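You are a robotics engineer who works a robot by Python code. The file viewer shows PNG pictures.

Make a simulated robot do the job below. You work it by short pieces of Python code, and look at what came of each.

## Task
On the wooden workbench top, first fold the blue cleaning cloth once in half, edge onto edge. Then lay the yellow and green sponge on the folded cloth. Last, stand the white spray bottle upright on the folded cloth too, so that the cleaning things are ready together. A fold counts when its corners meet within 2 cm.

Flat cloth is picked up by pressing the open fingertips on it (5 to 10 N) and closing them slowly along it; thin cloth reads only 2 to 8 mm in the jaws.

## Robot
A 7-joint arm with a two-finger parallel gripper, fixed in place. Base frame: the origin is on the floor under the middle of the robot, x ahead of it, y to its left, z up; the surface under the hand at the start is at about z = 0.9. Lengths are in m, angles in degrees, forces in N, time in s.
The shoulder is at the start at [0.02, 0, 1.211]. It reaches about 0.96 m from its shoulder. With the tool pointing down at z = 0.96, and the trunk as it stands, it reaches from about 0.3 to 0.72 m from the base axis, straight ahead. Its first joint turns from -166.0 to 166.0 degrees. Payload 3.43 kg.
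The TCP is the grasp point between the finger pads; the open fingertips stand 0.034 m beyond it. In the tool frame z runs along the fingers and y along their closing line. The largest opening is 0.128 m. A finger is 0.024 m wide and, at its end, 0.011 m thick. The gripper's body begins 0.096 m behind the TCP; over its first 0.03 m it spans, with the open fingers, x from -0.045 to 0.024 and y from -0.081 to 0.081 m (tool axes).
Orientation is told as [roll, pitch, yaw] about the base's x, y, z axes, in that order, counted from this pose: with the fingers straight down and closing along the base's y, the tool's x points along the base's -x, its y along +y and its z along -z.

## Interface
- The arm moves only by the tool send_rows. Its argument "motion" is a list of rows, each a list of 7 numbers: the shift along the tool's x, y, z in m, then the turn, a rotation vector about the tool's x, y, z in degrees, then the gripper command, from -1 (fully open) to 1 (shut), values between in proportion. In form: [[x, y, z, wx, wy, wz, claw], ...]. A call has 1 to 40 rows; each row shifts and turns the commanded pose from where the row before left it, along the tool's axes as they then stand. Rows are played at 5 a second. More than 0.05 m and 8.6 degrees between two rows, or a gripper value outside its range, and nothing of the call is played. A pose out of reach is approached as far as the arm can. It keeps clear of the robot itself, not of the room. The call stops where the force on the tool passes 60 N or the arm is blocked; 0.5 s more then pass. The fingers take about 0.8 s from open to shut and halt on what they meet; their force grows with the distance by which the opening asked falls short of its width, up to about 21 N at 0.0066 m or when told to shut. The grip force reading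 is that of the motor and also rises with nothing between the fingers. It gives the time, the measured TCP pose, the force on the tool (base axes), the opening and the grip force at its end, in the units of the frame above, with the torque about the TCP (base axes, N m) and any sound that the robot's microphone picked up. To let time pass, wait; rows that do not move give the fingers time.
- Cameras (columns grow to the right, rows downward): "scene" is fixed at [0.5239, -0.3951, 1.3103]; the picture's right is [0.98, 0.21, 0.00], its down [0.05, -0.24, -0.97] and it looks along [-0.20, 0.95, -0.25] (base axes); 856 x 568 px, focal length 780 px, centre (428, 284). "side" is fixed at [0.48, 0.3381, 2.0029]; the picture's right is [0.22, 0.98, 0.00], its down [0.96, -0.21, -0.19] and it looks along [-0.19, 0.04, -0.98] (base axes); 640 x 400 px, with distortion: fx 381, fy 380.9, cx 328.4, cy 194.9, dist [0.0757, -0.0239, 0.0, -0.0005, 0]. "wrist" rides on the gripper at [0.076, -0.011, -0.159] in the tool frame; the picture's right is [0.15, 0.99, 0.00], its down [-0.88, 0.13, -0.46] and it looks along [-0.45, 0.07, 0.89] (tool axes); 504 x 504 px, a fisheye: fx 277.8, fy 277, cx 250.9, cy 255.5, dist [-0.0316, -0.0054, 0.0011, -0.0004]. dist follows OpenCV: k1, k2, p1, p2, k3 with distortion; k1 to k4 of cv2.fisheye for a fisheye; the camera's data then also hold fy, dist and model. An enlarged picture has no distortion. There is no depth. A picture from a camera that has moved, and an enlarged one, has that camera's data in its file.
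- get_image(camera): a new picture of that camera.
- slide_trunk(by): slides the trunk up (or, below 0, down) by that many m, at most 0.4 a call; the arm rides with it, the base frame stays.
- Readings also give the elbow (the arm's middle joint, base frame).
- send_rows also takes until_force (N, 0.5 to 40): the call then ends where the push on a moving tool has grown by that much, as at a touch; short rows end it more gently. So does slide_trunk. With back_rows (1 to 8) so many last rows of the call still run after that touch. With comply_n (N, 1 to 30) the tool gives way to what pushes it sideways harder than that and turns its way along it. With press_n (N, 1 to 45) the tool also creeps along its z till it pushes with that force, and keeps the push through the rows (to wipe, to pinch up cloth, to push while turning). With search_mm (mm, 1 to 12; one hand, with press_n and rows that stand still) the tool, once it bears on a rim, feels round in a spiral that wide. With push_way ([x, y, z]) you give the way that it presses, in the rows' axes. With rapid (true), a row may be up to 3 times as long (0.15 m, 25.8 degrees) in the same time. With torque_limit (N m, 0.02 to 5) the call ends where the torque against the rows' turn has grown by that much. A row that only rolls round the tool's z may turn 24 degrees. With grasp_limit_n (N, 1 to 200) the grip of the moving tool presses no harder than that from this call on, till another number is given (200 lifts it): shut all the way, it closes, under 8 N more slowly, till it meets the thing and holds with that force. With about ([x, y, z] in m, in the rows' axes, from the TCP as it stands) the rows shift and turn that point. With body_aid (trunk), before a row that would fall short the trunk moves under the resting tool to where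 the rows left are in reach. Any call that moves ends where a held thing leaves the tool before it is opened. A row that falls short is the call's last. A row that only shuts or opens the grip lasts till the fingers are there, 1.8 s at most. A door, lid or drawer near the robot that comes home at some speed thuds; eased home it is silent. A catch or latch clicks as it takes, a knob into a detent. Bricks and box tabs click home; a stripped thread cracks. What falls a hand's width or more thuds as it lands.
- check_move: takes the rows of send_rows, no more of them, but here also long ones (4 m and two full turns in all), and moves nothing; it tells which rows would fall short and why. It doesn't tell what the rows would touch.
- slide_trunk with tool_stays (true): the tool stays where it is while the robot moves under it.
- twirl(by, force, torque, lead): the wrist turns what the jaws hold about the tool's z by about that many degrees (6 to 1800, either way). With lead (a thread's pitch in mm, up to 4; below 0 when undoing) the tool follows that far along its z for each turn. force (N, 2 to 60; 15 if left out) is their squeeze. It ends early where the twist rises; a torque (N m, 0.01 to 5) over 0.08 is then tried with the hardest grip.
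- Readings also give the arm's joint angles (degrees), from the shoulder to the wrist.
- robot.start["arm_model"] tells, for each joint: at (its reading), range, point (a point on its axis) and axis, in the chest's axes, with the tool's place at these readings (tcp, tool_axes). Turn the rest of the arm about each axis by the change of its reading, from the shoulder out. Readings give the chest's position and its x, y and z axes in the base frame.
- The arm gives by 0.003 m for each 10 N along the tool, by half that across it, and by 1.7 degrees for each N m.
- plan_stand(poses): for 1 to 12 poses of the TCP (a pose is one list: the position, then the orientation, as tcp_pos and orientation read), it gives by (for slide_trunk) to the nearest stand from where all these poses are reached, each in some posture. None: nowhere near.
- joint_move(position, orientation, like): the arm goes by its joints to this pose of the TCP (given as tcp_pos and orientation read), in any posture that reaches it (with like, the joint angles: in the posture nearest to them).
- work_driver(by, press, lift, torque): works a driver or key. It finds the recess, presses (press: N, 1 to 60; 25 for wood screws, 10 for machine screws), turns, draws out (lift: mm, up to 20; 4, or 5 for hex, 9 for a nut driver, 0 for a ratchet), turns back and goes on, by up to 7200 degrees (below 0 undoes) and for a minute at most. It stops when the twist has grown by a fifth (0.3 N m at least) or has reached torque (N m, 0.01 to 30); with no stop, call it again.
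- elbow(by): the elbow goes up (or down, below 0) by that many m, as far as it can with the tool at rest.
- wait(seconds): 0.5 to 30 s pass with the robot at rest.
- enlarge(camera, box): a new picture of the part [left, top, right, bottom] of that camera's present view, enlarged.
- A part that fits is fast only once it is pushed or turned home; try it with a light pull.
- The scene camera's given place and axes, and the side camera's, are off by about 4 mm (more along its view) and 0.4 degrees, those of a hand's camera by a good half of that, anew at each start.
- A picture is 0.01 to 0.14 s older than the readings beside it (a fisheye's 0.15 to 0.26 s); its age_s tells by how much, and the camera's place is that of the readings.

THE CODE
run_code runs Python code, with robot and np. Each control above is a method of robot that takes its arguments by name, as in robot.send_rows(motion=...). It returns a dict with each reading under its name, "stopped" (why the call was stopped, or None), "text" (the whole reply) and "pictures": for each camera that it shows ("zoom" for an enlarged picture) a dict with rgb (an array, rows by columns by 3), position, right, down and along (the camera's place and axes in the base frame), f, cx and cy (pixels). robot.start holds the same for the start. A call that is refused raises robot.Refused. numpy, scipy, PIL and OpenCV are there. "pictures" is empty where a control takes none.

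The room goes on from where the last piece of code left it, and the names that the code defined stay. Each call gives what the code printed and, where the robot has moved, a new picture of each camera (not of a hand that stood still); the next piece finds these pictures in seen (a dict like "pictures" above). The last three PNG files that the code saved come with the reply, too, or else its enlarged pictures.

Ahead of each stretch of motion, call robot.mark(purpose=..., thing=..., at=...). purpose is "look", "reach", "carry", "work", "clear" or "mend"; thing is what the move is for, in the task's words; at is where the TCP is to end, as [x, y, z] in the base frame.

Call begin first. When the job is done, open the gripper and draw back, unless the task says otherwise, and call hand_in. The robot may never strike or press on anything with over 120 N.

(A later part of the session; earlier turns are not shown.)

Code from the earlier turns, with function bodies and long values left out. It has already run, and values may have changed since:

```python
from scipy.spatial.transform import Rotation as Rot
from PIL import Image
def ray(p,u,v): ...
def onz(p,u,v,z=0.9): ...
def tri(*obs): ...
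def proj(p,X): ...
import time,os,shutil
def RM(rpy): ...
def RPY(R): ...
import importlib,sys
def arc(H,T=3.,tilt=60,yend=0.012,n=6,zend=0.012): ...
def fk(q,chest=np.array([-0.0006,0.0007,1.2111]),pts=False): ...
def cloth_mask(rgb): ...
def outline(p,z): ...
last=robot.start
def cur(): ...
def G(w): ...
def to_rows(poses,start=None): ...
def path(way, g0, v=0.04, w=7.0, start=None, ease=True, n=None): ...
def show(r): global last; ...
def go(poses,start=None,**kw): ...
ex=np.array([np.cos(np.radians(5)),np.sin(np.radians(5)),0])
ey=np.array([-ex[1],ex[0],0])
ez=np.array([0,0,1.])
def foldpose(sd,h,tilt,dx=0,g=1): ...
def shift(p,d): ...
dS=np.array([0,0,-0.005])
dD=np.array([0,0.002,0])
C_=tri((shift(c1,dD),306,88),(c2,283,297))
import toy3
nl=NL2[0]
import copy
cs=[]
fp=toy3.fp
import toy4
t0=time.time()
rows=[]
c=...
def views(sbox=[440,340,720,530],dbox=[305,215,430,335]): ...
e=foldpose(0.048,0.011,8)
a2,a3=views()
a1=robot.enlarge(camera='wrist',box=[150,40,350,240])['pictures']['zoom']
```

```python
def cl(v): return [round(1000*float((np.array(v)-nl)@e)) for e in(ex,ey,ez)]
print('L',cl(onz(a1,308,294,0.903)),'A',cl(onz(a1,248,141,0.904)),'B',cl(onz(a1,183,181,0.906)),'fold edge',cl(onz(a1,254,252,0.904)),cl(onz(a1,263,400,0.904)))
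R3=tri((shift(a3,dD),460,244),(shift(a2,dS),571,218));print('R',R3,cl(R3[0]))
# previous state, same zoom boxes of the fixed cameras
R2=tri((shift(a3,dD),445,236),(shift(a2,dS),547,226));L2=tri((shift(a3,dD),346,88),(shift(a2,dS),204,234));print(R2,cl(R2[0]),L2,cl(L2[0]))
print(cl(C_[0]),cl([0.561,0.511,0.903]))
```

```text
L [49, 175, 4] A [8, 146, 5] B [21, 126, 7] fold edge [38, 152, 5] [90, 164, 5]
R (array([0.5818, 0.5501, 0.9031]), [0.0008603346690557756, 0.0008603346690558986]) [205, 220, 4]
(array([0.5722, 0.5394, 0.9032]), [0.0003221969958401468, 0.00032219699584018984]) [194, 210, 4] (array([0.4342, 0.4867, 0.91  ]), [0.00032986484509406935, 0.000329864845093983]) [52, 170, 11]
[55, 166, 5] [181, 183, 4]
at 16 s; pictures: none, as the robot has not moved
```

```python
open('fit.py','w').write(r'''
import sys,pickle,time
from toy4 import *
rng=np.random.default_rng(int(sys.argv[1]));out=[];t0=time.time()
tg=np.array([[55,166,181,183],[52,170,194,210],[49,175,205,220]])
while time.time()-t0<float(sys.argv[2]):
    Ks=float(np.exp(rng.uniform(np.log(8),np.log(300))))
    kw=dict(lg=float(rng.uniform(.009,.02)),Ks=Ks,Kd=float(min(Ks,np.exp(rng.uniform(np.log(.7),np.log(40))))),mu=float(rng.uniform(.25,.9)),muc=float(rng.uniform(.2,.8)),diag=int(rng.choice([1,1,2,3,0])),damp=float(rng.uniform(1,8)))
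    try:
        c=start(kw);I=c.I;o=[];xs=[]
        for way in ([],[fp(.076,.012,17)],[fp(.048,.010,8)]):
            c.move(way,v=0.06,w=20)
            if way:c.settle(0.3)
            o.append(1000*(c.x[[I[-1,0],I[-1,-1]],:2]-c.x[I[0,0],:2]).ravel());xs.append(c.x.copy())
        o=np.array(o);e=np.sqrt(((o-tg)**2).mean());out.append((e,kw,o,xs,c))
        out.sort(key=lambda a:a[0]);out=out[:25];pickle.dump(out,open('fit%s.tmp'%sys.argv[1],'wb'));os.replace('fit%s.tmp'%sys.argv[1],'fit%s.pk'%sys.argv[1])
    except Exception as ex_:print(ex_)
''')
import subprocess,pickle
ps=[subprocess.Popen([sys.executable,'fit.py',str(k),'420']) for k in(1,2)]
time.sleep(100);print([p.poll() for p in ps],os.listdir('.')[:80])
```

```text
[None, None] ['toy3.py', 'now.json', '.link', '.new', 'fit.py', '.mark', 'toy2.py', 'fit2.pk', '.shown', 'fit1.pk', 'toy4.py', 'sim1.png', 'printed.txt', '__pycache__', 'pics', 'toy.py']
at 16 s; pictures: none, as the robot has not moved
```

```python
time.sleep(110);print([p.poll() for p in ps])
```

```text
[None, None]
at 16 s; pictures: none, as the robot has not moved
```

```python
time.sleep(110);print([p.poll() for p in ps])
```

```text
[None, None]
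at 16 s; pictures: none, as the robot has not moved
```

```python
time.sleep(105);print([p.poll() for p in ps])
F=sorted(pickle.load(open('fit1.pk','rb'))+pickle.load(open('fit2.pk','rb')),key=lambda a:a[0])
for e,kw,o,xs,c in F[:10]:print(round(e,1),{k:round(v,4) for k,v in kw.items()},o.round().astype(int).tolist())
Image.fromarray(np.hstack([np.vstack([toy3.draw(x,f[4].T,170,sc=7) for x in f[3]]) for f in F[:8]])).save('sim1.png')
```

```text
[0, 0]
14.9 {'lg': 0.0134, 'Ks': 264.2283, 'Kd': 2.3111, 'mu': 0.8005, 'muc': 0.2747, 'diag': 2, 'damp': 6.1351} [[58, 181, 181, 181], [41, 191, 198, 191], [29, 193, 211, 193]]
15.7 {'lg': 0.0132, 'Ks': 96.3628, 'Kd': 3.4135, 'mu': 0.7235, 'muc': 0.5624, 'diag': 2, 'damp': 7.4359} [[69, 182, 171, 182], [56, 196, 183, 196], [53, 200, 186, 200]]
15.9 {'lg': 0.0093, 'Ks': 119.3201, 'Kd': 0.8522, 'mu': 0.6771, 'muc': 0.7291, 'diag': 1, 'damp': 4.0712} [[46, 172, 165, 191], [40, 174, 172, 197], [24, 181, 182, 196]]
15.9 {'lg': 0.0097, 'Ks': 18.5065, 'Kd': 1.3853, 'mu': 0.483, 'muc': 0.2528, 'diag': 2, 'damp': 2.0552} [[71, 187, 168, 187], [52, 197, 188, 197], [37, 203, 202, 203]]
16.2 {'lg': 0.0118, 'Ks': 136.5147, 'Kd': 0.9489, 'mu': 0.8759, 'muc': 0.524, 'diag': 2, 'damp': 4.7046} [[68, 188, 170, 188], [55, 191, 183, 191], [51, 192, 187, 192]]
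16.8 {'lg': 0.0113, 'Ks': 91.0153, 'Kd': 1.9864, 'mu': 0.5526, 'muc': 0.691, 'diag': 2, 'damp': 7.7745} [[58, 182, 181, 182], [50, 182, 189, 182], [34, 176, 205, 176]]
17.2 {'lg': 0.0151, 'Ks': 97.1942, 'Kd': 0.8297, 'mu': 0.4425, 'muc': 0.7563, 'diag': 1, 'damp': 1.0898} [[36, 174, 167, 193], [19, 180, 185, 216], [13, 181, 191, 220]]
17.3 {'lg': 0.0129, 'Ks': 235.0376, 'Kd': 9.5193, 'mu': 0.3923, 'muc': 0.7639, 'diag': 2, 'damp': 5.3238} [[71, 165, 169, 165], [41, 181, 199, 181], [28, 186, 211, 186]]
17.8 {'lg': 0.0099, 'Ks': 8.7807, 'Kd': 3.6636, 'mu': 0.3285, 'muc': 0.4712, 'diag': 2, 'damp': 2.2191} [[77, 188, 163, 188], [50, 199, 191, 199], [34, 209, 207, 209]]
17.9 {'lg': 0.0186, 'Ks': 11.8176, 'Kd': 3.7054, 'mu': 0.7571, 'muc': 0.2315, 'diag': 0, 'damp': 5.7383} [[75, 194, 182, 200], [60, 202, 204, 219], [44, 201, 210, 240]]
at 16 s; pictures: sim1.png
```

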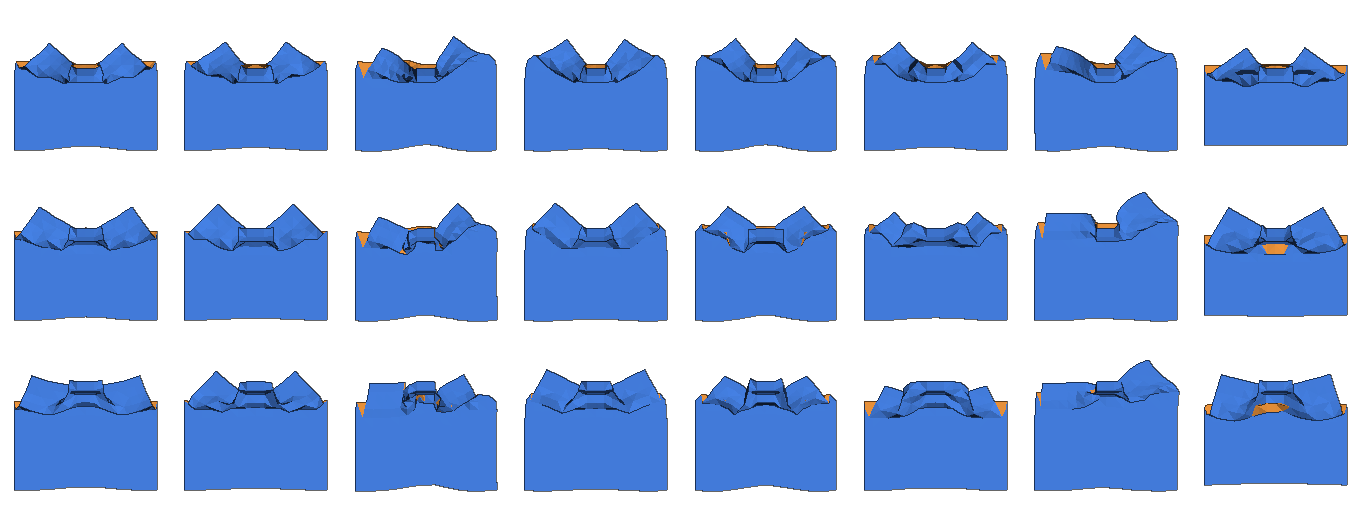

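```python
pickle.dump([f[4] for f in F[:8]],open('ens.pk','wb'))
open('job.py','w').write(r'''
import sys,pickle,time
from toy4 import *
ens=pickle.load(open('ens.pk','rb'));jobs=pickle.load(open('jobs.pk','rb'));w=int(sys.argv[1]);out={}
for j,(k,pre,steps) in enumerate(jobs):
    if j%2!=w:continue
    c=copy.deepcopy(ens[k]);c.move(pre,v=0.08,w=40);c.pin=None;c.settle(0.5,hold=False);sn=[c.x.copy()];log=[]
    for side,pk,yf,ck in steps:
        info=corner_info(c,side);yaw=pinch_corner(c,side,**pk);carry_corner(c,side,yaw+yf,depth=pk.get('depth',.02),**ck);sn.append(c.x.copy())
        log.append((np.round(info[1][:2]*1000).astype(int).tolist(),round(info[2]),c.err()))
    out[j]=(log,sn,c.T)
pickle.dump(out,open('out%d.pk'%w,'wb'))
''')
def launch(jobs):
    global ps
    pickle.dump(jobs,open('jobs.pk','wb'));ps=[subprocess.Popen([sys.executable,'job.py',str(k)]) for k in(0,1)]
def collect(ncol,W=130,tmax=170):
    t0=time.time()
    while any(p.poll() is None for p in ps):
        time.sleep(2)
        if time.time()-t0>tmax:print('running');return
    o={**pickle.load(open('out0.pk','rb')),**pickle.load(open('out1.pk','rb'))};ims=[]
    for j in sorted(o):
        print(j,o[j][0]);ims.append(np.vstack([toy3.draw(x,o[j][2],W,sc=6.5)[8:-12] for x in o[j][1]]))
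    Image.fromarray(np.vstack([np.hstack(ims[i:i+ncol]) for i in range(0,len(ims),ncol)])).save('sim1.png');return o
ck=dict(H=0.05,tilt=80,zend=0.02)
LR=[(-1,dict(depth=.018),0,ck),(1,dict(depth=.018),0,ck)]
launch([(k,[],LR) for k in range(8)]+[(k,[fp(-.02,.006,0)],LR) for k in range(8)]+[(k,[],LR[::-1]) for k in range(8)])
o=collect(8)
```

```text
Traceback (most recent call last):
  File "code29", line 2, in <module>
    pickle.dump([f[4] for f in F[:8]],open('ens.pk','wb'))
    ~~~~~~~~~~~^^^^^^^^^^^^^^^^^^^^^^^^^^^^^^^^^^^^^^^^^^^
_pickle.PicklingError: Can't pickle <class 'toy3.Cloth'>: it's not the same object as toy3.Cloth
at 16 s; pictures: none, as the robot has not moved
```

```python
print(last['tcp_pos'], last['width'])
open('job.py','w').write(r'''
import sys,pickle,time
from toy4 import *
ens=[f[4] for f in sorted(pickle.load(open('fit1.pk','rb'))+pickle.load(open('fit2.pk','rb')),key=lambda a:a[0])[:8]]
jobs=pickle.load(open('jobs.pk','rb'));w=int(sys.argv[1]);out={}
for j,(k,pre,steps) in enumerate(jobs):
    if j%2!=w:continue
    c=copy.deepcopy(ens[k]);c.move(pre,v=0.08,w=40);c.pin=None;c.settle(0.5,hold=False);sn=[c.x.copy()];log=[]
    for side,pk,yf,ck in steps:
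        info=corner_info(c,side);yaw=pinch_corner(c,side,**pk);carry_corner(c,side,yaw+yf,depth=pk.get('depth',.02),**ck);sn.append(c.x.copy())
        log.append((np.round(info[1][:2]*1000).astype(int).tolist(),round(info[2]),c.err()))
    out[j]=(log,sn,c.T)
pickle.dump(out,open('out%d.pk'%w,'wb'))
''')
def launch(jobs):
    global ps
    pickle.dump(jobs,open('jobs.pk','wb'));ps=[subprocess.Popen([sys.executable,'job.py',str(k)]) for k in(0,1)]
def collect(ncol,W=130,tmax=110):
    t0=time.time()
    while any(p.poll() is None for p in ps):
        time.sleep(2)
        if time.time()-t0>tmax:print('running');return
    o={**pickle.load(open('out0.pk','rb')),**pickle.load(open('out1.pk','rb'))};ims=[]
    for j in sorted(o):
        print(j,o[j][0]);ims.append(np.vstack([toy3.draw(x,o[j][2],W,sc=6.5)[8:-12] for x in o[j][1]]))
    Image.fromarray(np.vstack([np.hstack(ims[i:i+ncol]) for i in range(0,len(ims),ncol)])).save('sim1.png');return o
ck=dict(H=0.05,tilt=80,zend=0.02)
LR=[(-1,dict(depth=.018),0,ck),(1,dict(depth=.018),0,ck)]
launch([(k,[],LR) for k in range(8)]+[(k,[fp(-.02,.006,0)],LR) for k in range(8)]+[(k,[],LR[::-1]) for k in range(8)])
o=collect(8)
```

```text
[0.5029, 0.4809, 0.9501] 0.007
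running
at 16 s; pictures: none, as the robot has not moved
```

```python
o=collect(8)
```

```text
0 [([-96, 198], 114, [[17, -22], [15, 0], [13, 22]]), ([133, 25], -34, [[36, -27], [34, -8], [2, -23]])]
1 [([-67, 203], 93, [[19, -22], [15, 7], [-94, 102]]), ([26, 107], 147, [[9, -15], [8, -2], [4, -11]])]
2 [([-96, 181], 131, [[-9, -7], [-46, 67], [-101, 166]]), ([19, 169], 110, [[14, -21], [7, 9], [-7, -20]])]
3 [([-86, 206], 108, [[28, 1], [24, 31], [-61, 127]]), ([60, 129], 128, [[9, 0], [9, 0], [9, 1]])]
4 [([-69, 193], 101, [[18, -21], [9, 18], [-96, 122]]), ([24, 125], 152, [[9, -6], [9, 0], [5, -18]])]
5 [([-90, 177], 114, [[19, -22], [11, 21], [3, 60]]), ([124, 65], -28, [[31, -16], [27, 8], [-4, -24]])]
6 [([-112, 181], 138, [[-19, 4], [-56, 86], [-102, 169]]), ([18, 174], 96, [[2, 0], [1, 12], [-2, -19]])]
7 [([-90, 202], 112, [[15, -12], [-40, 71], [-108, 168]]), ([13, 183], 109, [[4, 0], [4, 0], [5, -1]])]
8 [([-106, 200], -148, [[7, 0], [8, 1], [6, 29]]), ([126, 41], -37, [[20, 0], [20, -1], [-6, -27]])]
9 [([-74, 229], 107, [[13, -11], [-23, 58], [-83, 153]]), ([38, 170], 107, [[19, -1], [-4, -4], [-5, -21]])]
10 [([-108, 201], -156, [[4, -21], [-51, 56], [-96, 167]]), ([23, 171], 111, [[12, -22], [4, -6], [-13, -27]])]
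11 [([-93, 225], 134, [[10, 6], [6, 34], [-3, 61]]), ([117, 68], -2, [[13, 16], [13, 29], [14, 32]])]
12 [([-73, 203], 121, [[-1, 0], [-26, 42], [-56, 144]]), ([61, 147], 102, [[17, -20], [7, -8], [-4, -25]])]
13 [([-87, 223], 135, [[10, 2], [-7, 48], [-99, 148]]), ([21, 164], 127, [[11, -17], [9, 1], [9, 0]])]
14 [([-117, 243], 140, [[-14, -1], [-67, 76], [-104, 165]]), ([18, 176], 99, [[0, 1], [0, 1], [-3, -16]])]
15 [([-90, 269], 118, [[3, 34], [-3, 57], [-9, 77]]), ([107, 110], -25, [[37, 20], [29, 50], [-18, 4]])]
16 [([96, 198], 66, [[-13, 22], [-15, 0], [-17, -22]]), ([-133, 25], -146, [[1, -28], [-25, -17], [-25, -28]])]
17 [([67, 203], 87, [[94, 102], [-15, 7], [-19, -22]]), ([-26, 107], 33, [[-8, 0], [-8, -1], [-9, -15]])]
18 [([65, 196], 73, [[17, 87], [14, 57], [-3, 3]]), ([-102, 89], 176, [[-4, -25], [-13, 10], [-18, -18]])]
19 [([86, 206], 72, [[96, 175], [13, 64], [-28, 1]]), ([-25, 179], 61, [[-5, 0], [-5, 0], [-5, 1]])]
20 [([69, 193], 78, [[96, 122], [-9, 18], [-18, -21]]), ([-24, 125], 28, [[-6, -18], [-9, 0], [-9, -6]])]
21 [([90, 177], 66, [[-3, 60], [-11, 21], [-19, -22]]), ([-124, 65], -152, [[4, -24], [-28, 8], [-31, -16]])]
22 [([72, 222], 81, [[8, 72], [1, 36], [-10, -12]]), ([-112, 75], -149, [[-17, -7], [-27, 28], [-28, 7]])]
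23 [([91, 202], 66, [[98, 161], [42, 69], [-9, -13]]), ([-23, 175], 77, [[-2, -10], [-2, -2], [-2, 0]])]
at 16 s; pictures: sim1.png
```

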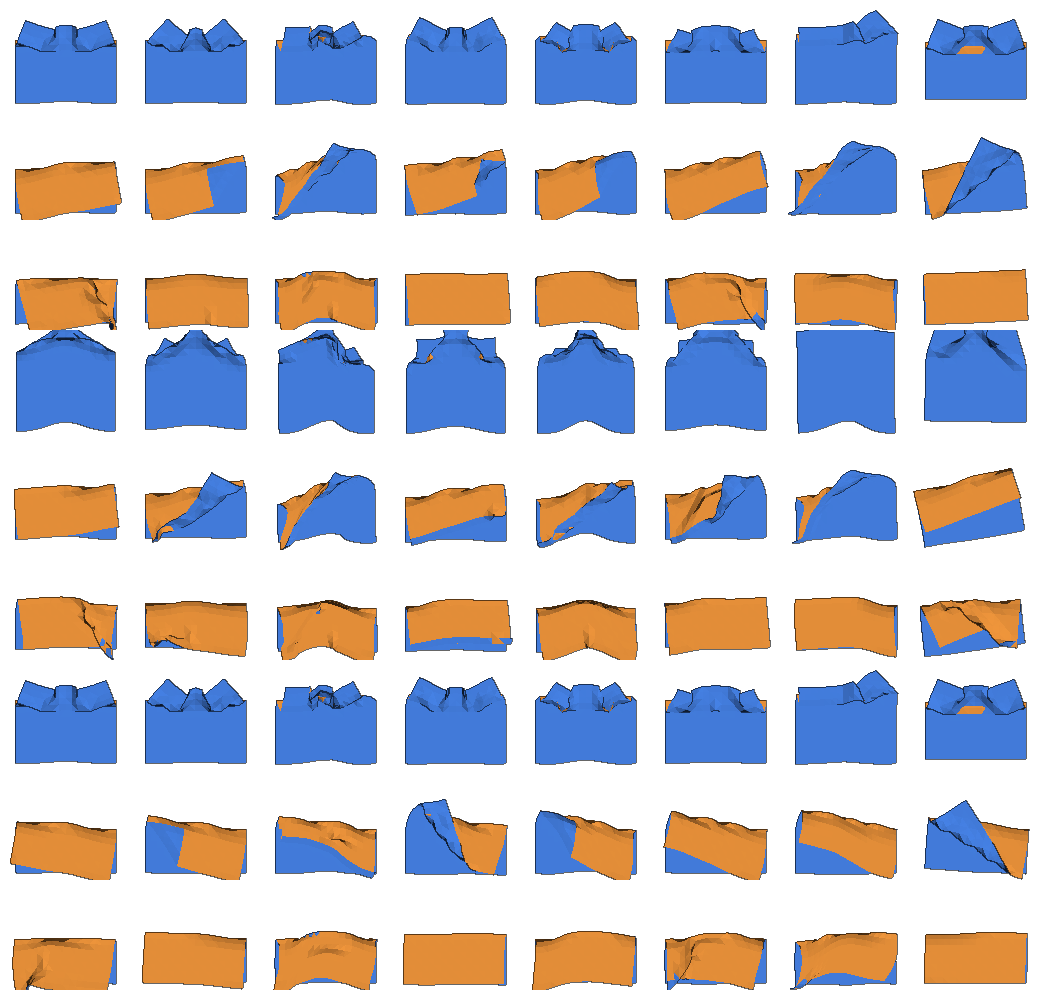

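```python
pres=[[fp(.01,.008,0)],[fp(-.02,.006,0)],[fp(.02,.03,0),fp(-.02,.006,0)],[fp(-.02,.006,0,dx=-0.025)],[fp(.02,.045,0,dx=-0.01),fp(-.025,.006,0,dx=-0.015)],[(np.array([-0.005,0.195,0.01]),toy4.Rz(-35))]]
launch([(k,p,[]) for p in pres for k in range(8)])
t0=time.time()
while any(p.poll() is None for p in ps) and time.time()-t0<115: time.sleep(2)
def sheet(ncol,W=150):
    o={**pickle.load(open('out0.pk','rb')),**pickle.load(open('out1.pk','rb'))}
    ims=[toy3.draw(o[j][1][-1]-[0,0.03,0],o[j][2],W,sc=6.3) for j in sorted(o)]
    Image.fromarray(np.vstack([np.hstack(ims[i:i+ncol]) for i in range(0,len(ims),ncol)])).save('sim1.png')
if all(p.poll() is not None for p in ps): sheet(8)
else: print('running')
```

```text
at 16 s; pictures: sim1.png
```

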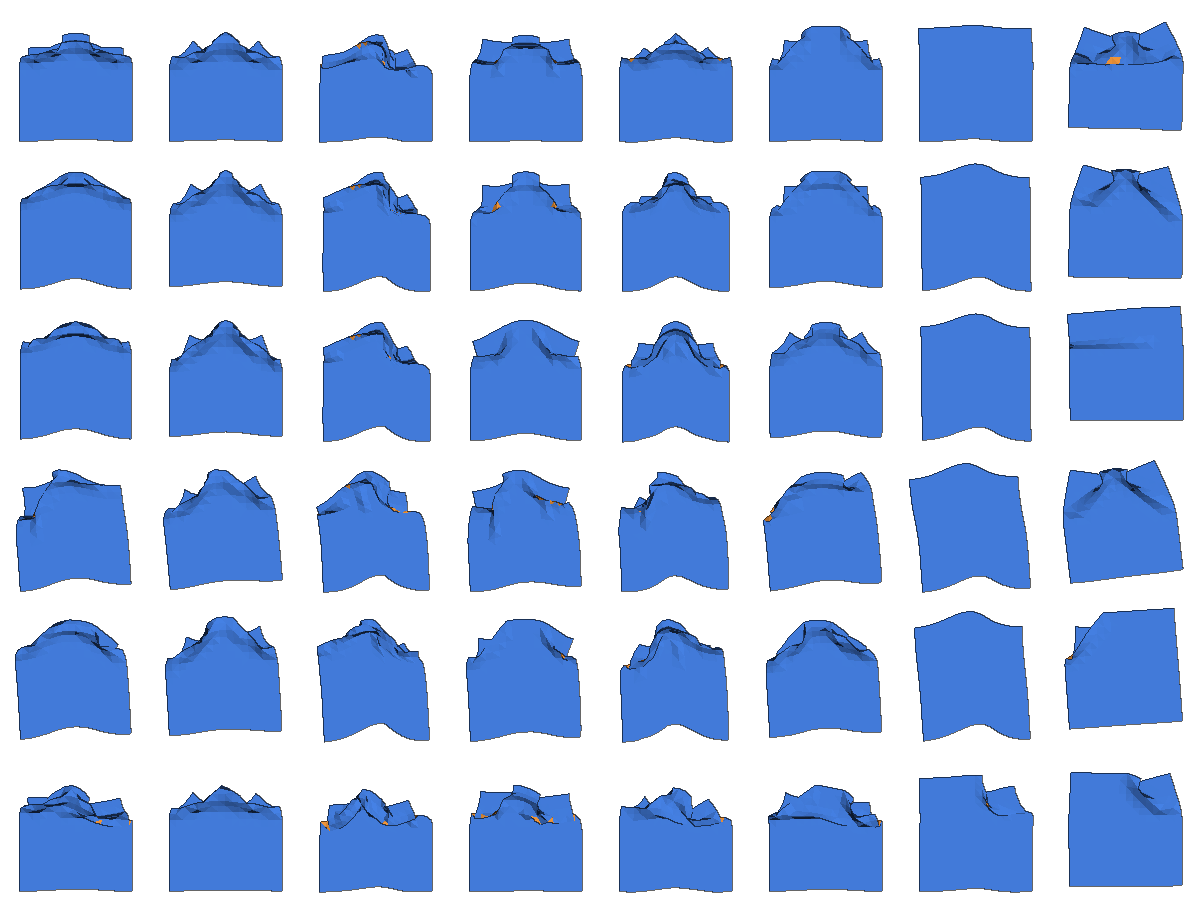

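```python
p,R=cur();g26=G(0.026)
robot.mark(purpose='clear',thing='blue cleaning cloth',at=[float(v) for v in p+[0,0,0.03]])
rel=[(p,R,G(0.014)),(p+[0,0,0.001],R,G(0.022)),(p+[0,0,0.004],R,g26)]
up=path([(p+[-0.002,-0.002,0.03],RM([4,-3,-5]),g26),([0.44,0.482,0.985],RM([0,0,-72]),g26)],g26,v=0.02,w=7.5,start=rel[-1][:2])
r=go(rel+up[:3],) if False else None
rows=to_rows(rel+up);print(len(rows),robot.check_move(motion=rows)['text'])
robot.mark(purpose='reach',thing='left corner of the blue cleaning cloth',at=[0.44,0.482,0.985])
r=robot.send_rows(motion=rows);show(r)
a2,a3=views()
a1=robot.enlarge(camera='wrist',box=[130,110,370,350])['pictures']['zoom']
```

```text
16 every row is in reach
{'stopped': None, 'clock': 20.1, 'tcp_pos': [0.442, 0.4821, 0.9854], 'orientation': [0.0, -0.2, -71.9], 'force': [0.4, -0.2, 0.7], 'torque': [0.0, -0.01, 0.01], 'width': 0.0261, 'grip_force': 0.1, 'joint angles': [-53.6, 56.7, -9.1, 63.6, 8.6, 60.5, 116.1], 'elbow': [0.2162, 0.255, 1.3804], 'chest position': [-0.0006, 0.0008, 1.2111]}
at 20 s; pictures: scene, wrist, side, 057_zoom.png, 058_zoom.png, 059_zoom.png
```

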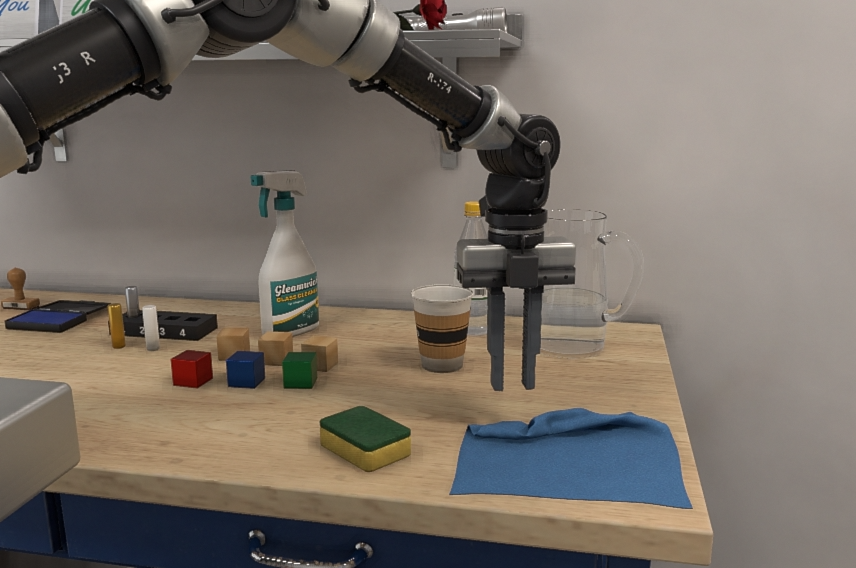

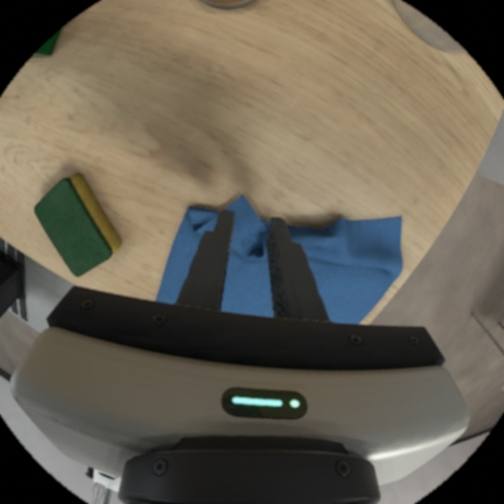

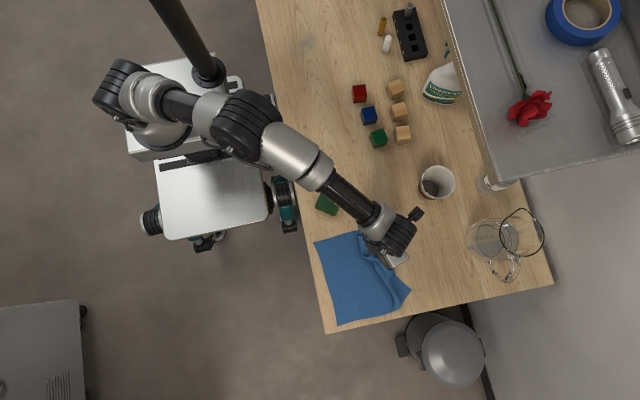

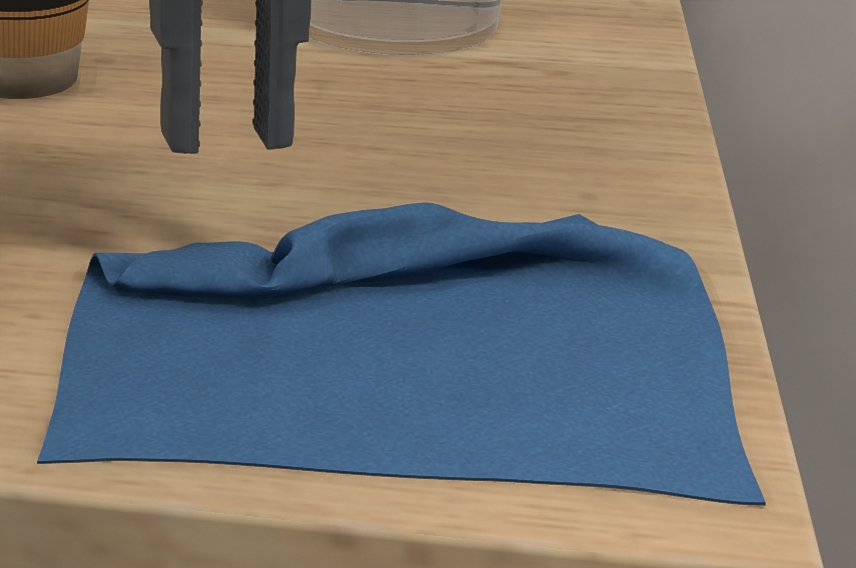

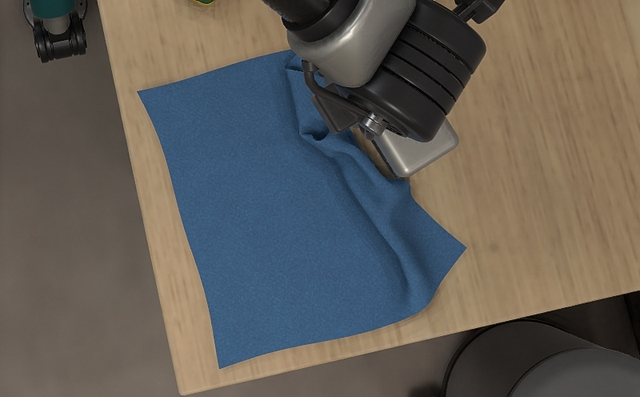

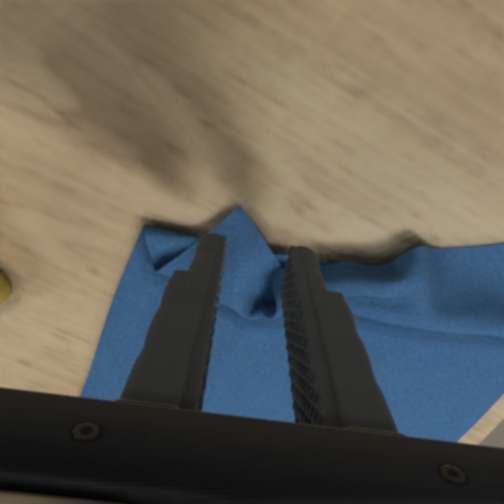

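```python
W3=seen['wrist']
b1=robot.enlarge(camera='wrist',box=[180,170,290,280])['pictures']['zoom']
b2=robot.enlarge(camera='scene',box=[455,395,565,455])['pictures']['zoom']
for n,uv,z in [('L',(239,206),.903),('A',(143,225),.904),('B',(157,271),.907),('foldL',(203,233),.904),('R edge',(272,252),.904)]:
    v=onz(a1,*uv,z);print(n,v,cl(v))
v=tri((shift(a3,dD),467,247),(shift(a2,dS),579,214),(W3,401.5,216));print(v,cl(v[0]))
```

```text
L [0.4289 0.4901 0.903 ] [47, 174, 4]
A [0.3886 0.459  0.904 ] [5, 146, 5]
B [0.4046 0.4397 0.907 ] [19, 126, 8]
foldL [0.4182 0.4691 0.904 ] [35, 154, 5]
R edge [0.4553 0.476  0.904 ] [72, 157, 5]
(array([0.5842, 0.5524, 0.9032]), [0.0027686403089914515, 0.00206266223743131, 0.00397110821234176]) [207, 222, 4]
at 20 s; pictures: 061_zoom.png, 062_zoom.png
```

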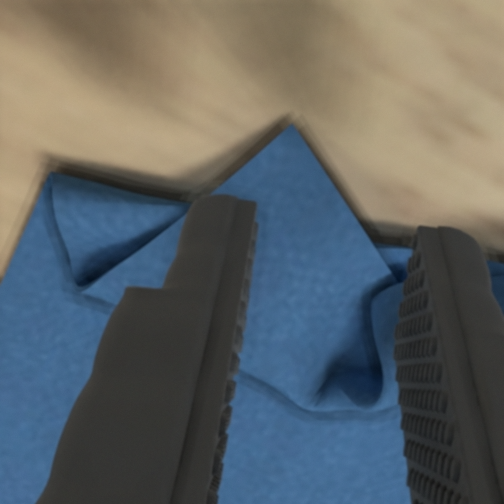

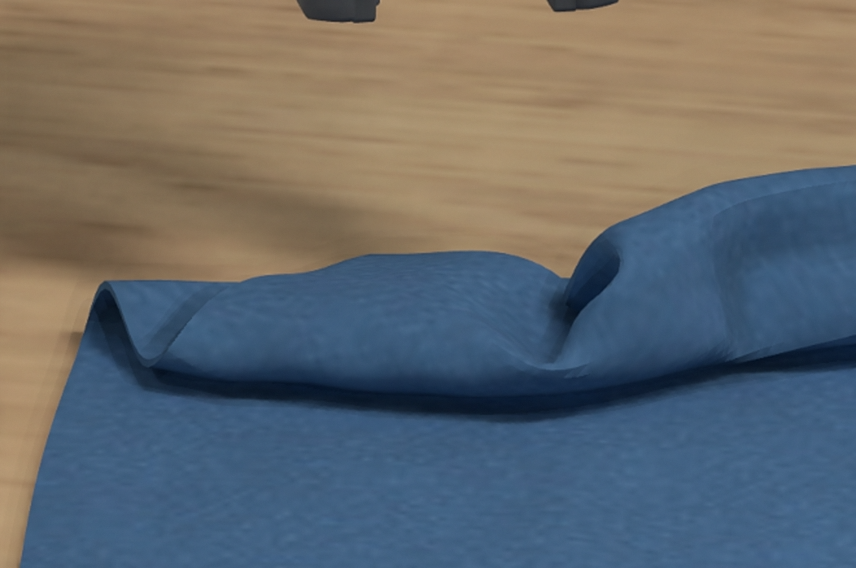

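```python
def u2(a): return np.array([np.cos(np.radians(a)),np.sin(np.radians(a)),0])
Lc=np.array([0.429,0.490,0]);c0=Lc-0.006*u2(107.5);g2=G(0.002);Rl=RM([0,0,-72.5])
robot.mark(purpose='mend',thing='left corner of the blue cleaning cloth',at=[float(c0[0]),float(c0[1]),0.936])
r=go(path([(c0+[0,0,0.946],Rl,g2)],g26,v=0.015))
p,R=cur();print(p-c0)
r=go([(c0+[0,0,z],Rl,g2) for z in (0.942,0.939,0.937,0.935,0.933,0.931)],until_force=3)
a1=robot.enlarge(camera='wrist',box=[180,150,320,290])['pictures']['zoom']
```

```text
{'stopped': None, 'clock': 21.4, 'tcp_pos': [0.4292, 0.4858, 0.9452], 'orientation': [0.0, 0.2, -72.5], 'force': [-0.1, 0.9, 0.0], 'torque': [-0.02, 0.0, -0.01], 'width': 0.0, 'grip_force': 16.7, 'joint angles': [-54.4, 59.0, -8.8, 66.1, 9.4, 55.5, 117.1], 'elbow': [0.2149, 0.2617, 1.3686], 'chest position': [-0.0006, 0.0008, 1.2111]}
[-0.0016  0.0015  0.9452]
{'stopped': "stopped in row 6: the force on the tool changed by as much as was asked; the commanded pose now lies on the row's line, as far along as the tool got", 'clock': 23.2, 'tcp_pos': [0.4303, 0.4839, 0.9363], 'orientation': [0.0, 0.2, -72.5], 'force': [0.6, 0.1, 1.4], 'torque': [0.05, 0.03, 0.0], 'width': 0.0, 'grip_force': 17.0, 'joint angles': [-54.2, 60.0, -8.8, 66.1, 9.5, 54.6, 116.9], 'elbow': [0.2173, 0.265, 1.3631], 'chest position': [-0.0007, 0.0006, 1.211]}
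at 23 s; pictures: scene, wrist, side, 065_zoom.png
```

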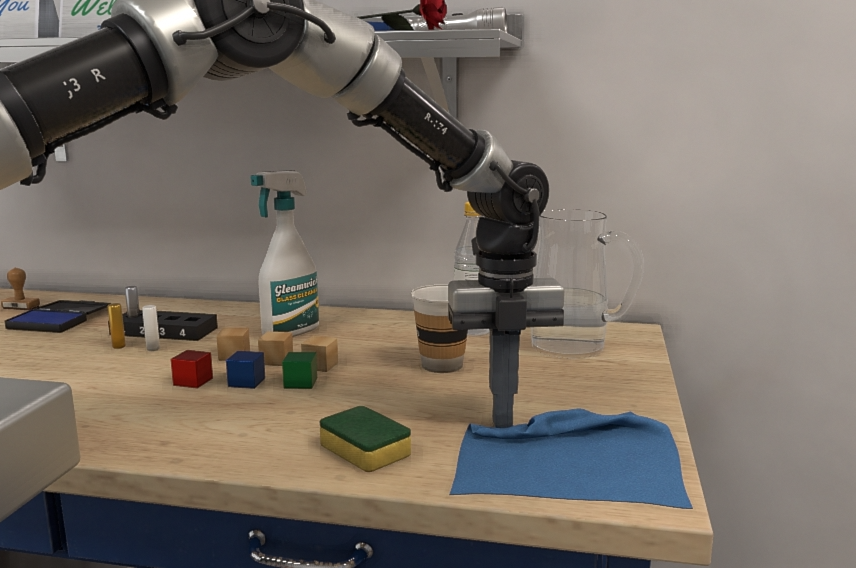

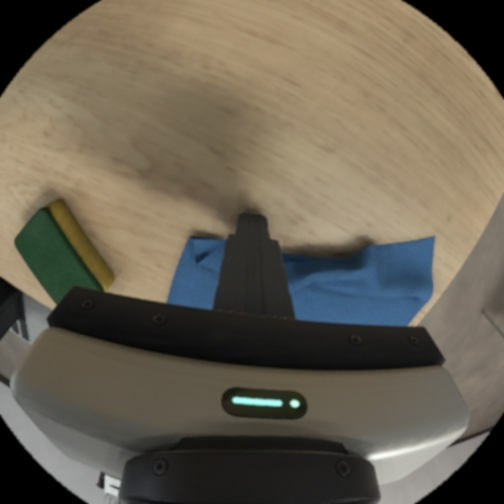

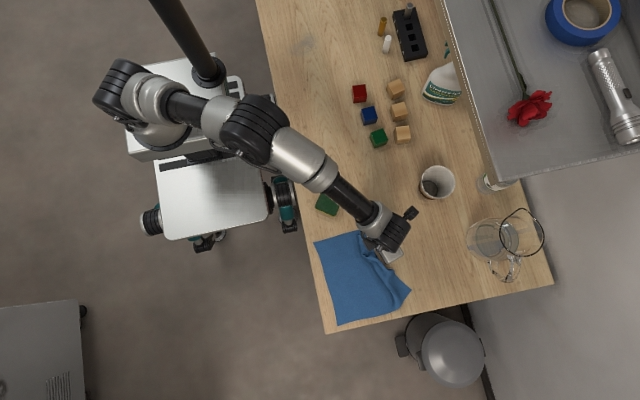

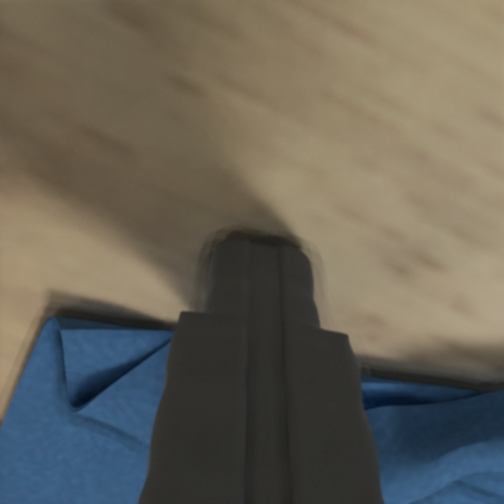

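```python
p,R=cur();e=p+0.04*u2(120);Rl2=RM([0,0,-62])
robot.mark(purpose='mend',thing='left corner of the blue cleaning cloth',at=[float(v) for v in e])
pp=[(p,R,1),(p,R,1)]+path([(e,Rl2,1)],1,v=0.008)
r=go(pp,press_n=5)
a2,a3=views()
a1=robot.enlarge(camera='wrist',box=[150,170,350,370])['pictures']['zoom']
```

```text
{'stopped': None, 'clock': 26.3, 'tcp_pos': [0.4124, 0.5176, 0.9355], 'orientation': [-0.3, -0.3, -62.1], 'force': [-0.3, -0.8, 6.0], 'torque': [-0.07, -0.04, -0.02], 'width': 0.0, 'grip_force': 16.7, 'joint angles': [-56.3, 63.0, -7.0, 59.6, 7.1, 58.1, 111.4], 'elbow': [0.2116, 0.2778, 1.3395], 'chest position': [-0.0008, 0.0003, 1.2111]}
at 26 s; pictures: scene, wrist, side, 068_zoom.png, 069_zoom.png, 070_zoom.png
```

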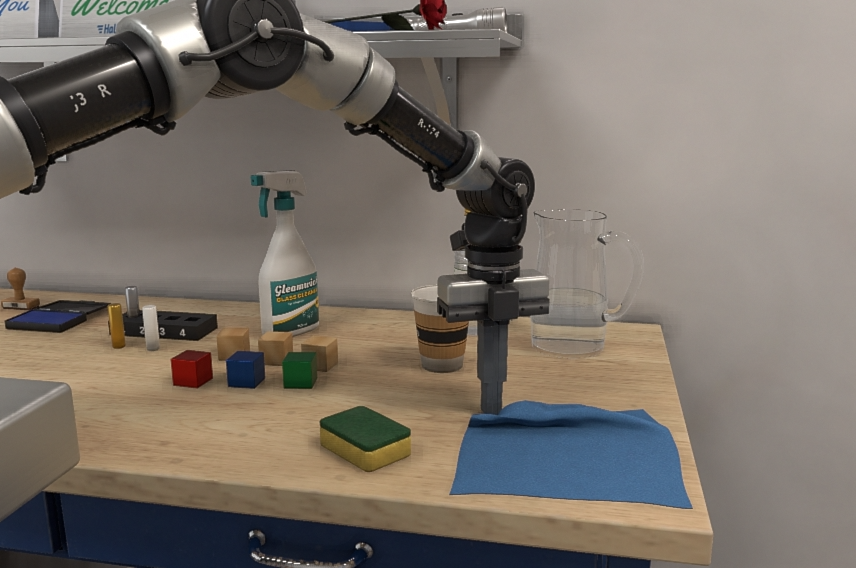

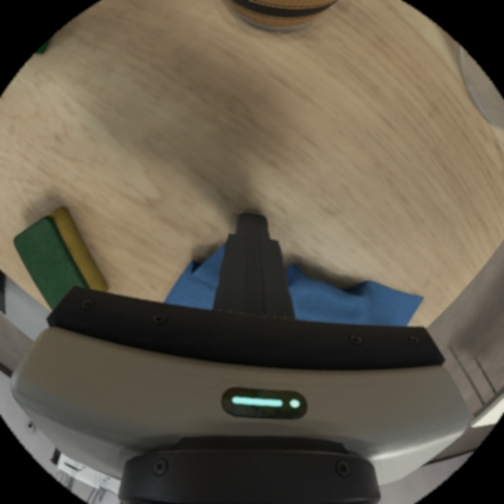

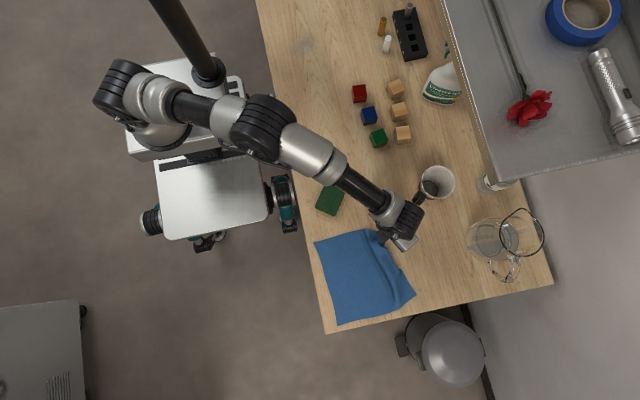

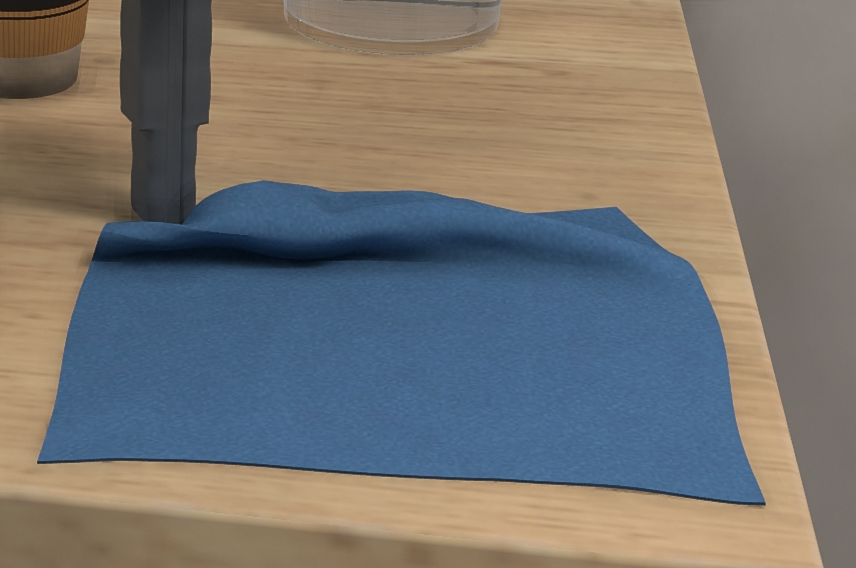

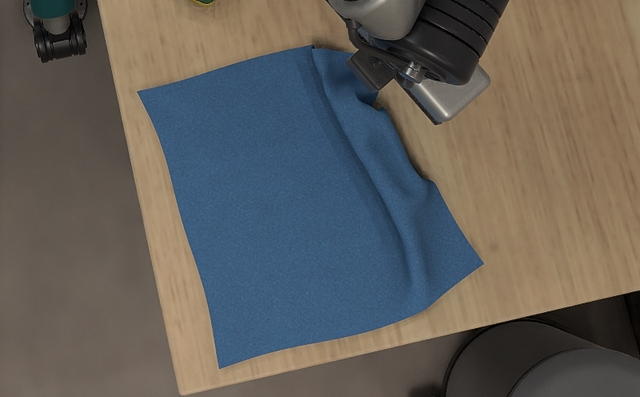

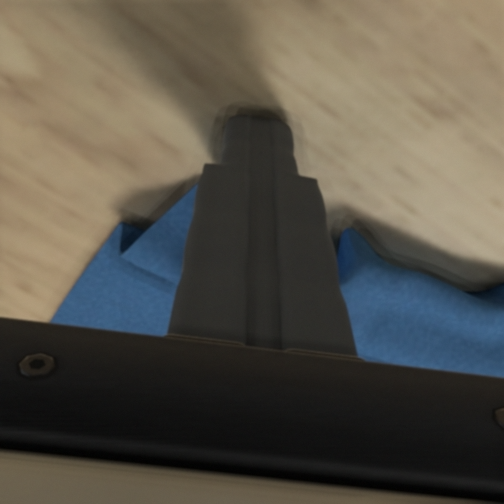

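```python
p,R=cur();Rl2=RM([0,0,-60]);c1_=p-0.015*u2(120);c1_[2]=0.958
robot.mark(purpose='reach',thing='left corner of the blue cleaning cloth',at=[float(c1_[0]),float(c1_[1]),0.936])
r=go([(p+[0,0,0.008],R,1),(p+[0,0,0.018],R,G(0.008)),((p+c1_)/2+[0,0,0.011],Rl2,G(0.02)),(c1_,Rl2,g26),(c1_,Rl2,g26)])
a2,a3=views()
a1=robot.enlarge(camera='wrist',box=[170,150,340,320])['pictures']['zoom']
```

```text
{'stopped': None, 'clock': 27.5, 'tcp_pos': [0.4192, 0.5043, 0.9551], 'orientation': [0.0, 0.1, -60.0], 'force': [-0.2, 0.1, 0.7], 'torque': [-0.05, -0.02, 0.01], 'width': 0.0259, 'grip_force': 0.1, 'joint angles': [-54.9, 59.5, -6.5, 63.2, 6.8, 57.5, 107.9], 'elbow': [0.2119, 0.2673, 1.3632], 'chest position': [-0.0006, 0.0007, 1.2111]}
at 27 s; pictures: scene, wrist, side, 073_zoom.png, 074_zoom.png, 075_zoom.png
```

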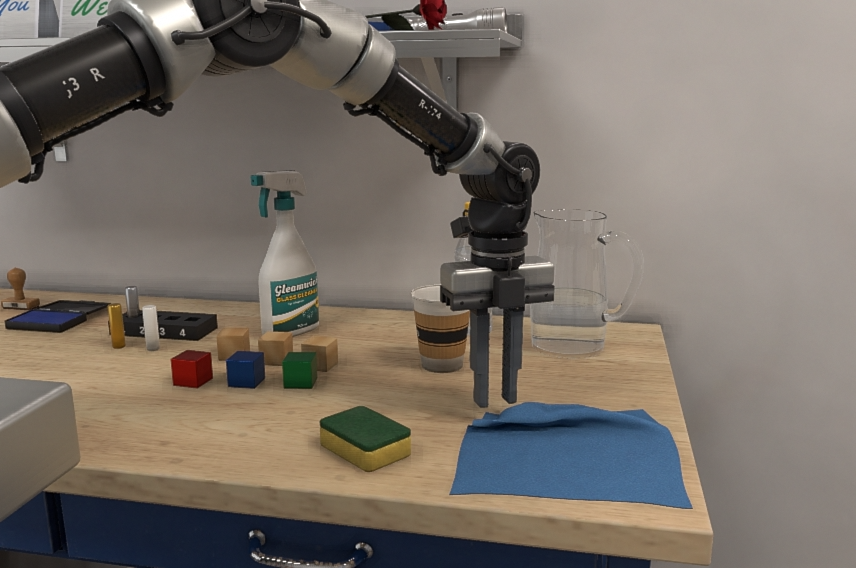

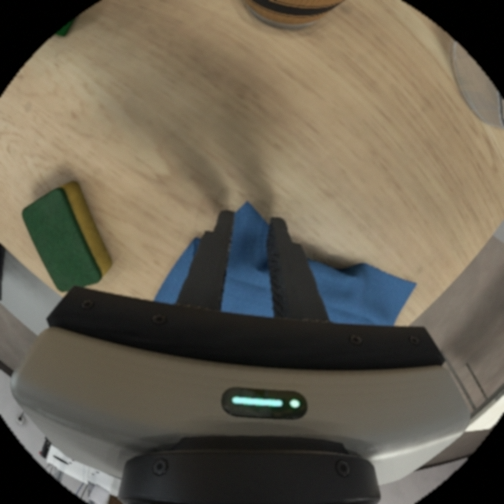

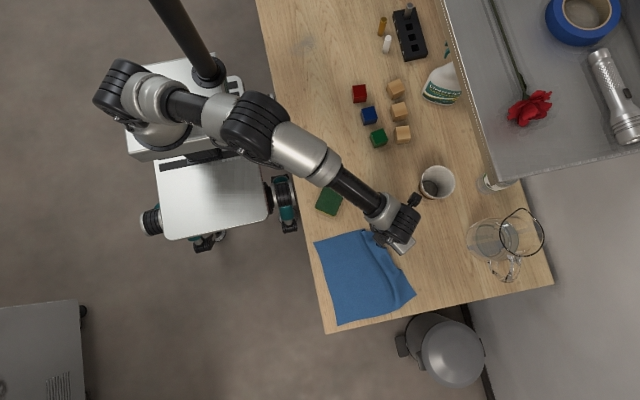

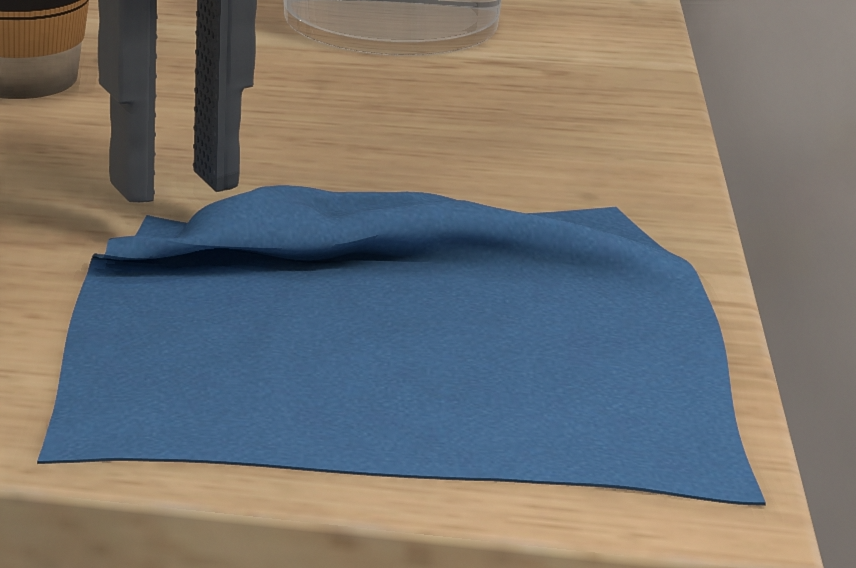

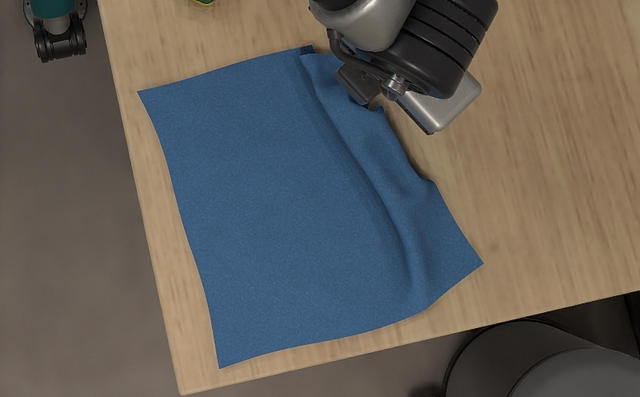

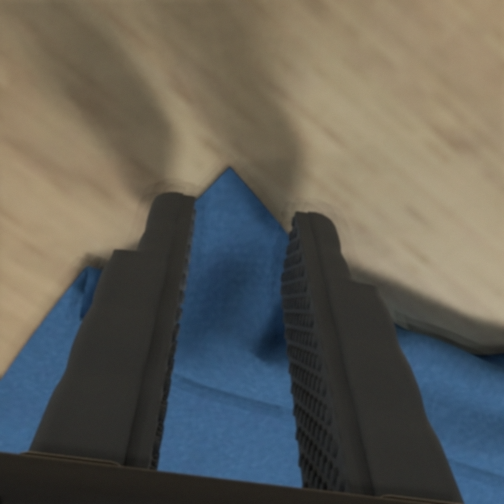

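```python
Lc=onz(a1,230,166,.9025);e1=onz(a1,196,199,.903);e2=onz(a1,288,234,.904);A_=onz(a1,85,267,.904)
an=lambda v:np.degrees(np.arctan2(v[1],v[0]))
print(Lc,an(Lc-e1),an(Lc-e2),'A',A_, tri((a1,230,166),(shift(a2,dS),146,215)))
ang=(an(Lc-e1)+an(Lc-e2))/2;print(ang)
def Rax(ax,a): return Rot.from_rotvec(np.array(ax,float)*np.radians(a)).as_matrix()
def tippose(tip,R,g=1): return (np.array(tip)-R@[0,0,0.034],R,g)
def hand_pts(p,R,w):
    P=[]
    for sy in(-1,1):
        for sx in(-.012,.012):
            P+=[[sx,sy*(w/2+.011),.034],[sx,sy*(w/2+.018),-.004],[sx,sy*(w/2+.02),-.096]]
        for sx in(-.045,.024):P+=[[sx,sy*.085,-.096],[sx,sy*.085,-.15]]
    return p+np.array(P)@R.T
ctr=Lc-0.022*u2(ang);Rg=RM([0,0,ang-180]);print(ctr)
NLc=np.array([0.397,0.314,0.902]);NRc=np.array([0.6355,0.331,0.902])
def carry(ctr,Rg,end,yaw,tilt,H=0.05,ax=ex):
    way=[]
    for t,hh in [(0.06,.45),(0.33,1),(0.68,.9),(1,0)]:
        q=ctr+(end-ctr)*t;q[2]+=H*hh*(1-0.3*t);way.append(tippose(q,Rax(ax,tilt*min(1,t*1.15))@Rax(ez,yaw*min(1,t*1.3))@Rg))
    return way
for yaw in (140-ang,0,-15):
  for tilt in (70,80):
    end=NLc+0.014*ex+0.03*ey+[0,0,0.022];way=carry(ctr,Rg,end,yaw,tilt)
    st=(np.r_[ctr[:2],0.936],Rg);pp=path(way,1,v=0.018,w=6,start=st)
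    lo=min(hand_pts(a,b,0.008)[hand_pts(a,b,0.008)[:,1]>0.28][:,2].min() for a,b,_ in pp[3:])
    print(round(yaw),tilt,len(pp),round(lo,4),hand_pts(*pp[-1][:2],0.02)[:,2].min().round(4),robot.check_move(motion=to_rows([(*st,g26)]+pp))['text'])
```

```text
[0.4058 0.515  0.9025] 82.5889451357327 168.87663342373506 A [0.3902 0.4629 0.904 ] (array([0.4062, 0.5153, 0.9034]), [0.0006243123138983573, 0.0006243123138983432])
125.73278927973388
[0.4186 0.4971 0.9025]
14 70 16 0.9061 0.8821 every row is in reach
14 80 17 0.9052 0.856 every row is in reach
0 70 16 0.9071 0.8913 every row is in reach
0 80 17 0.9063 0.8657 every row is in reach
-15 70 16 0.9093 0.9061 every row is in reach
-15 80 17 0.9086 0.8812 every row is in reach
at 27 s; pictures: scene, wrist, side
```

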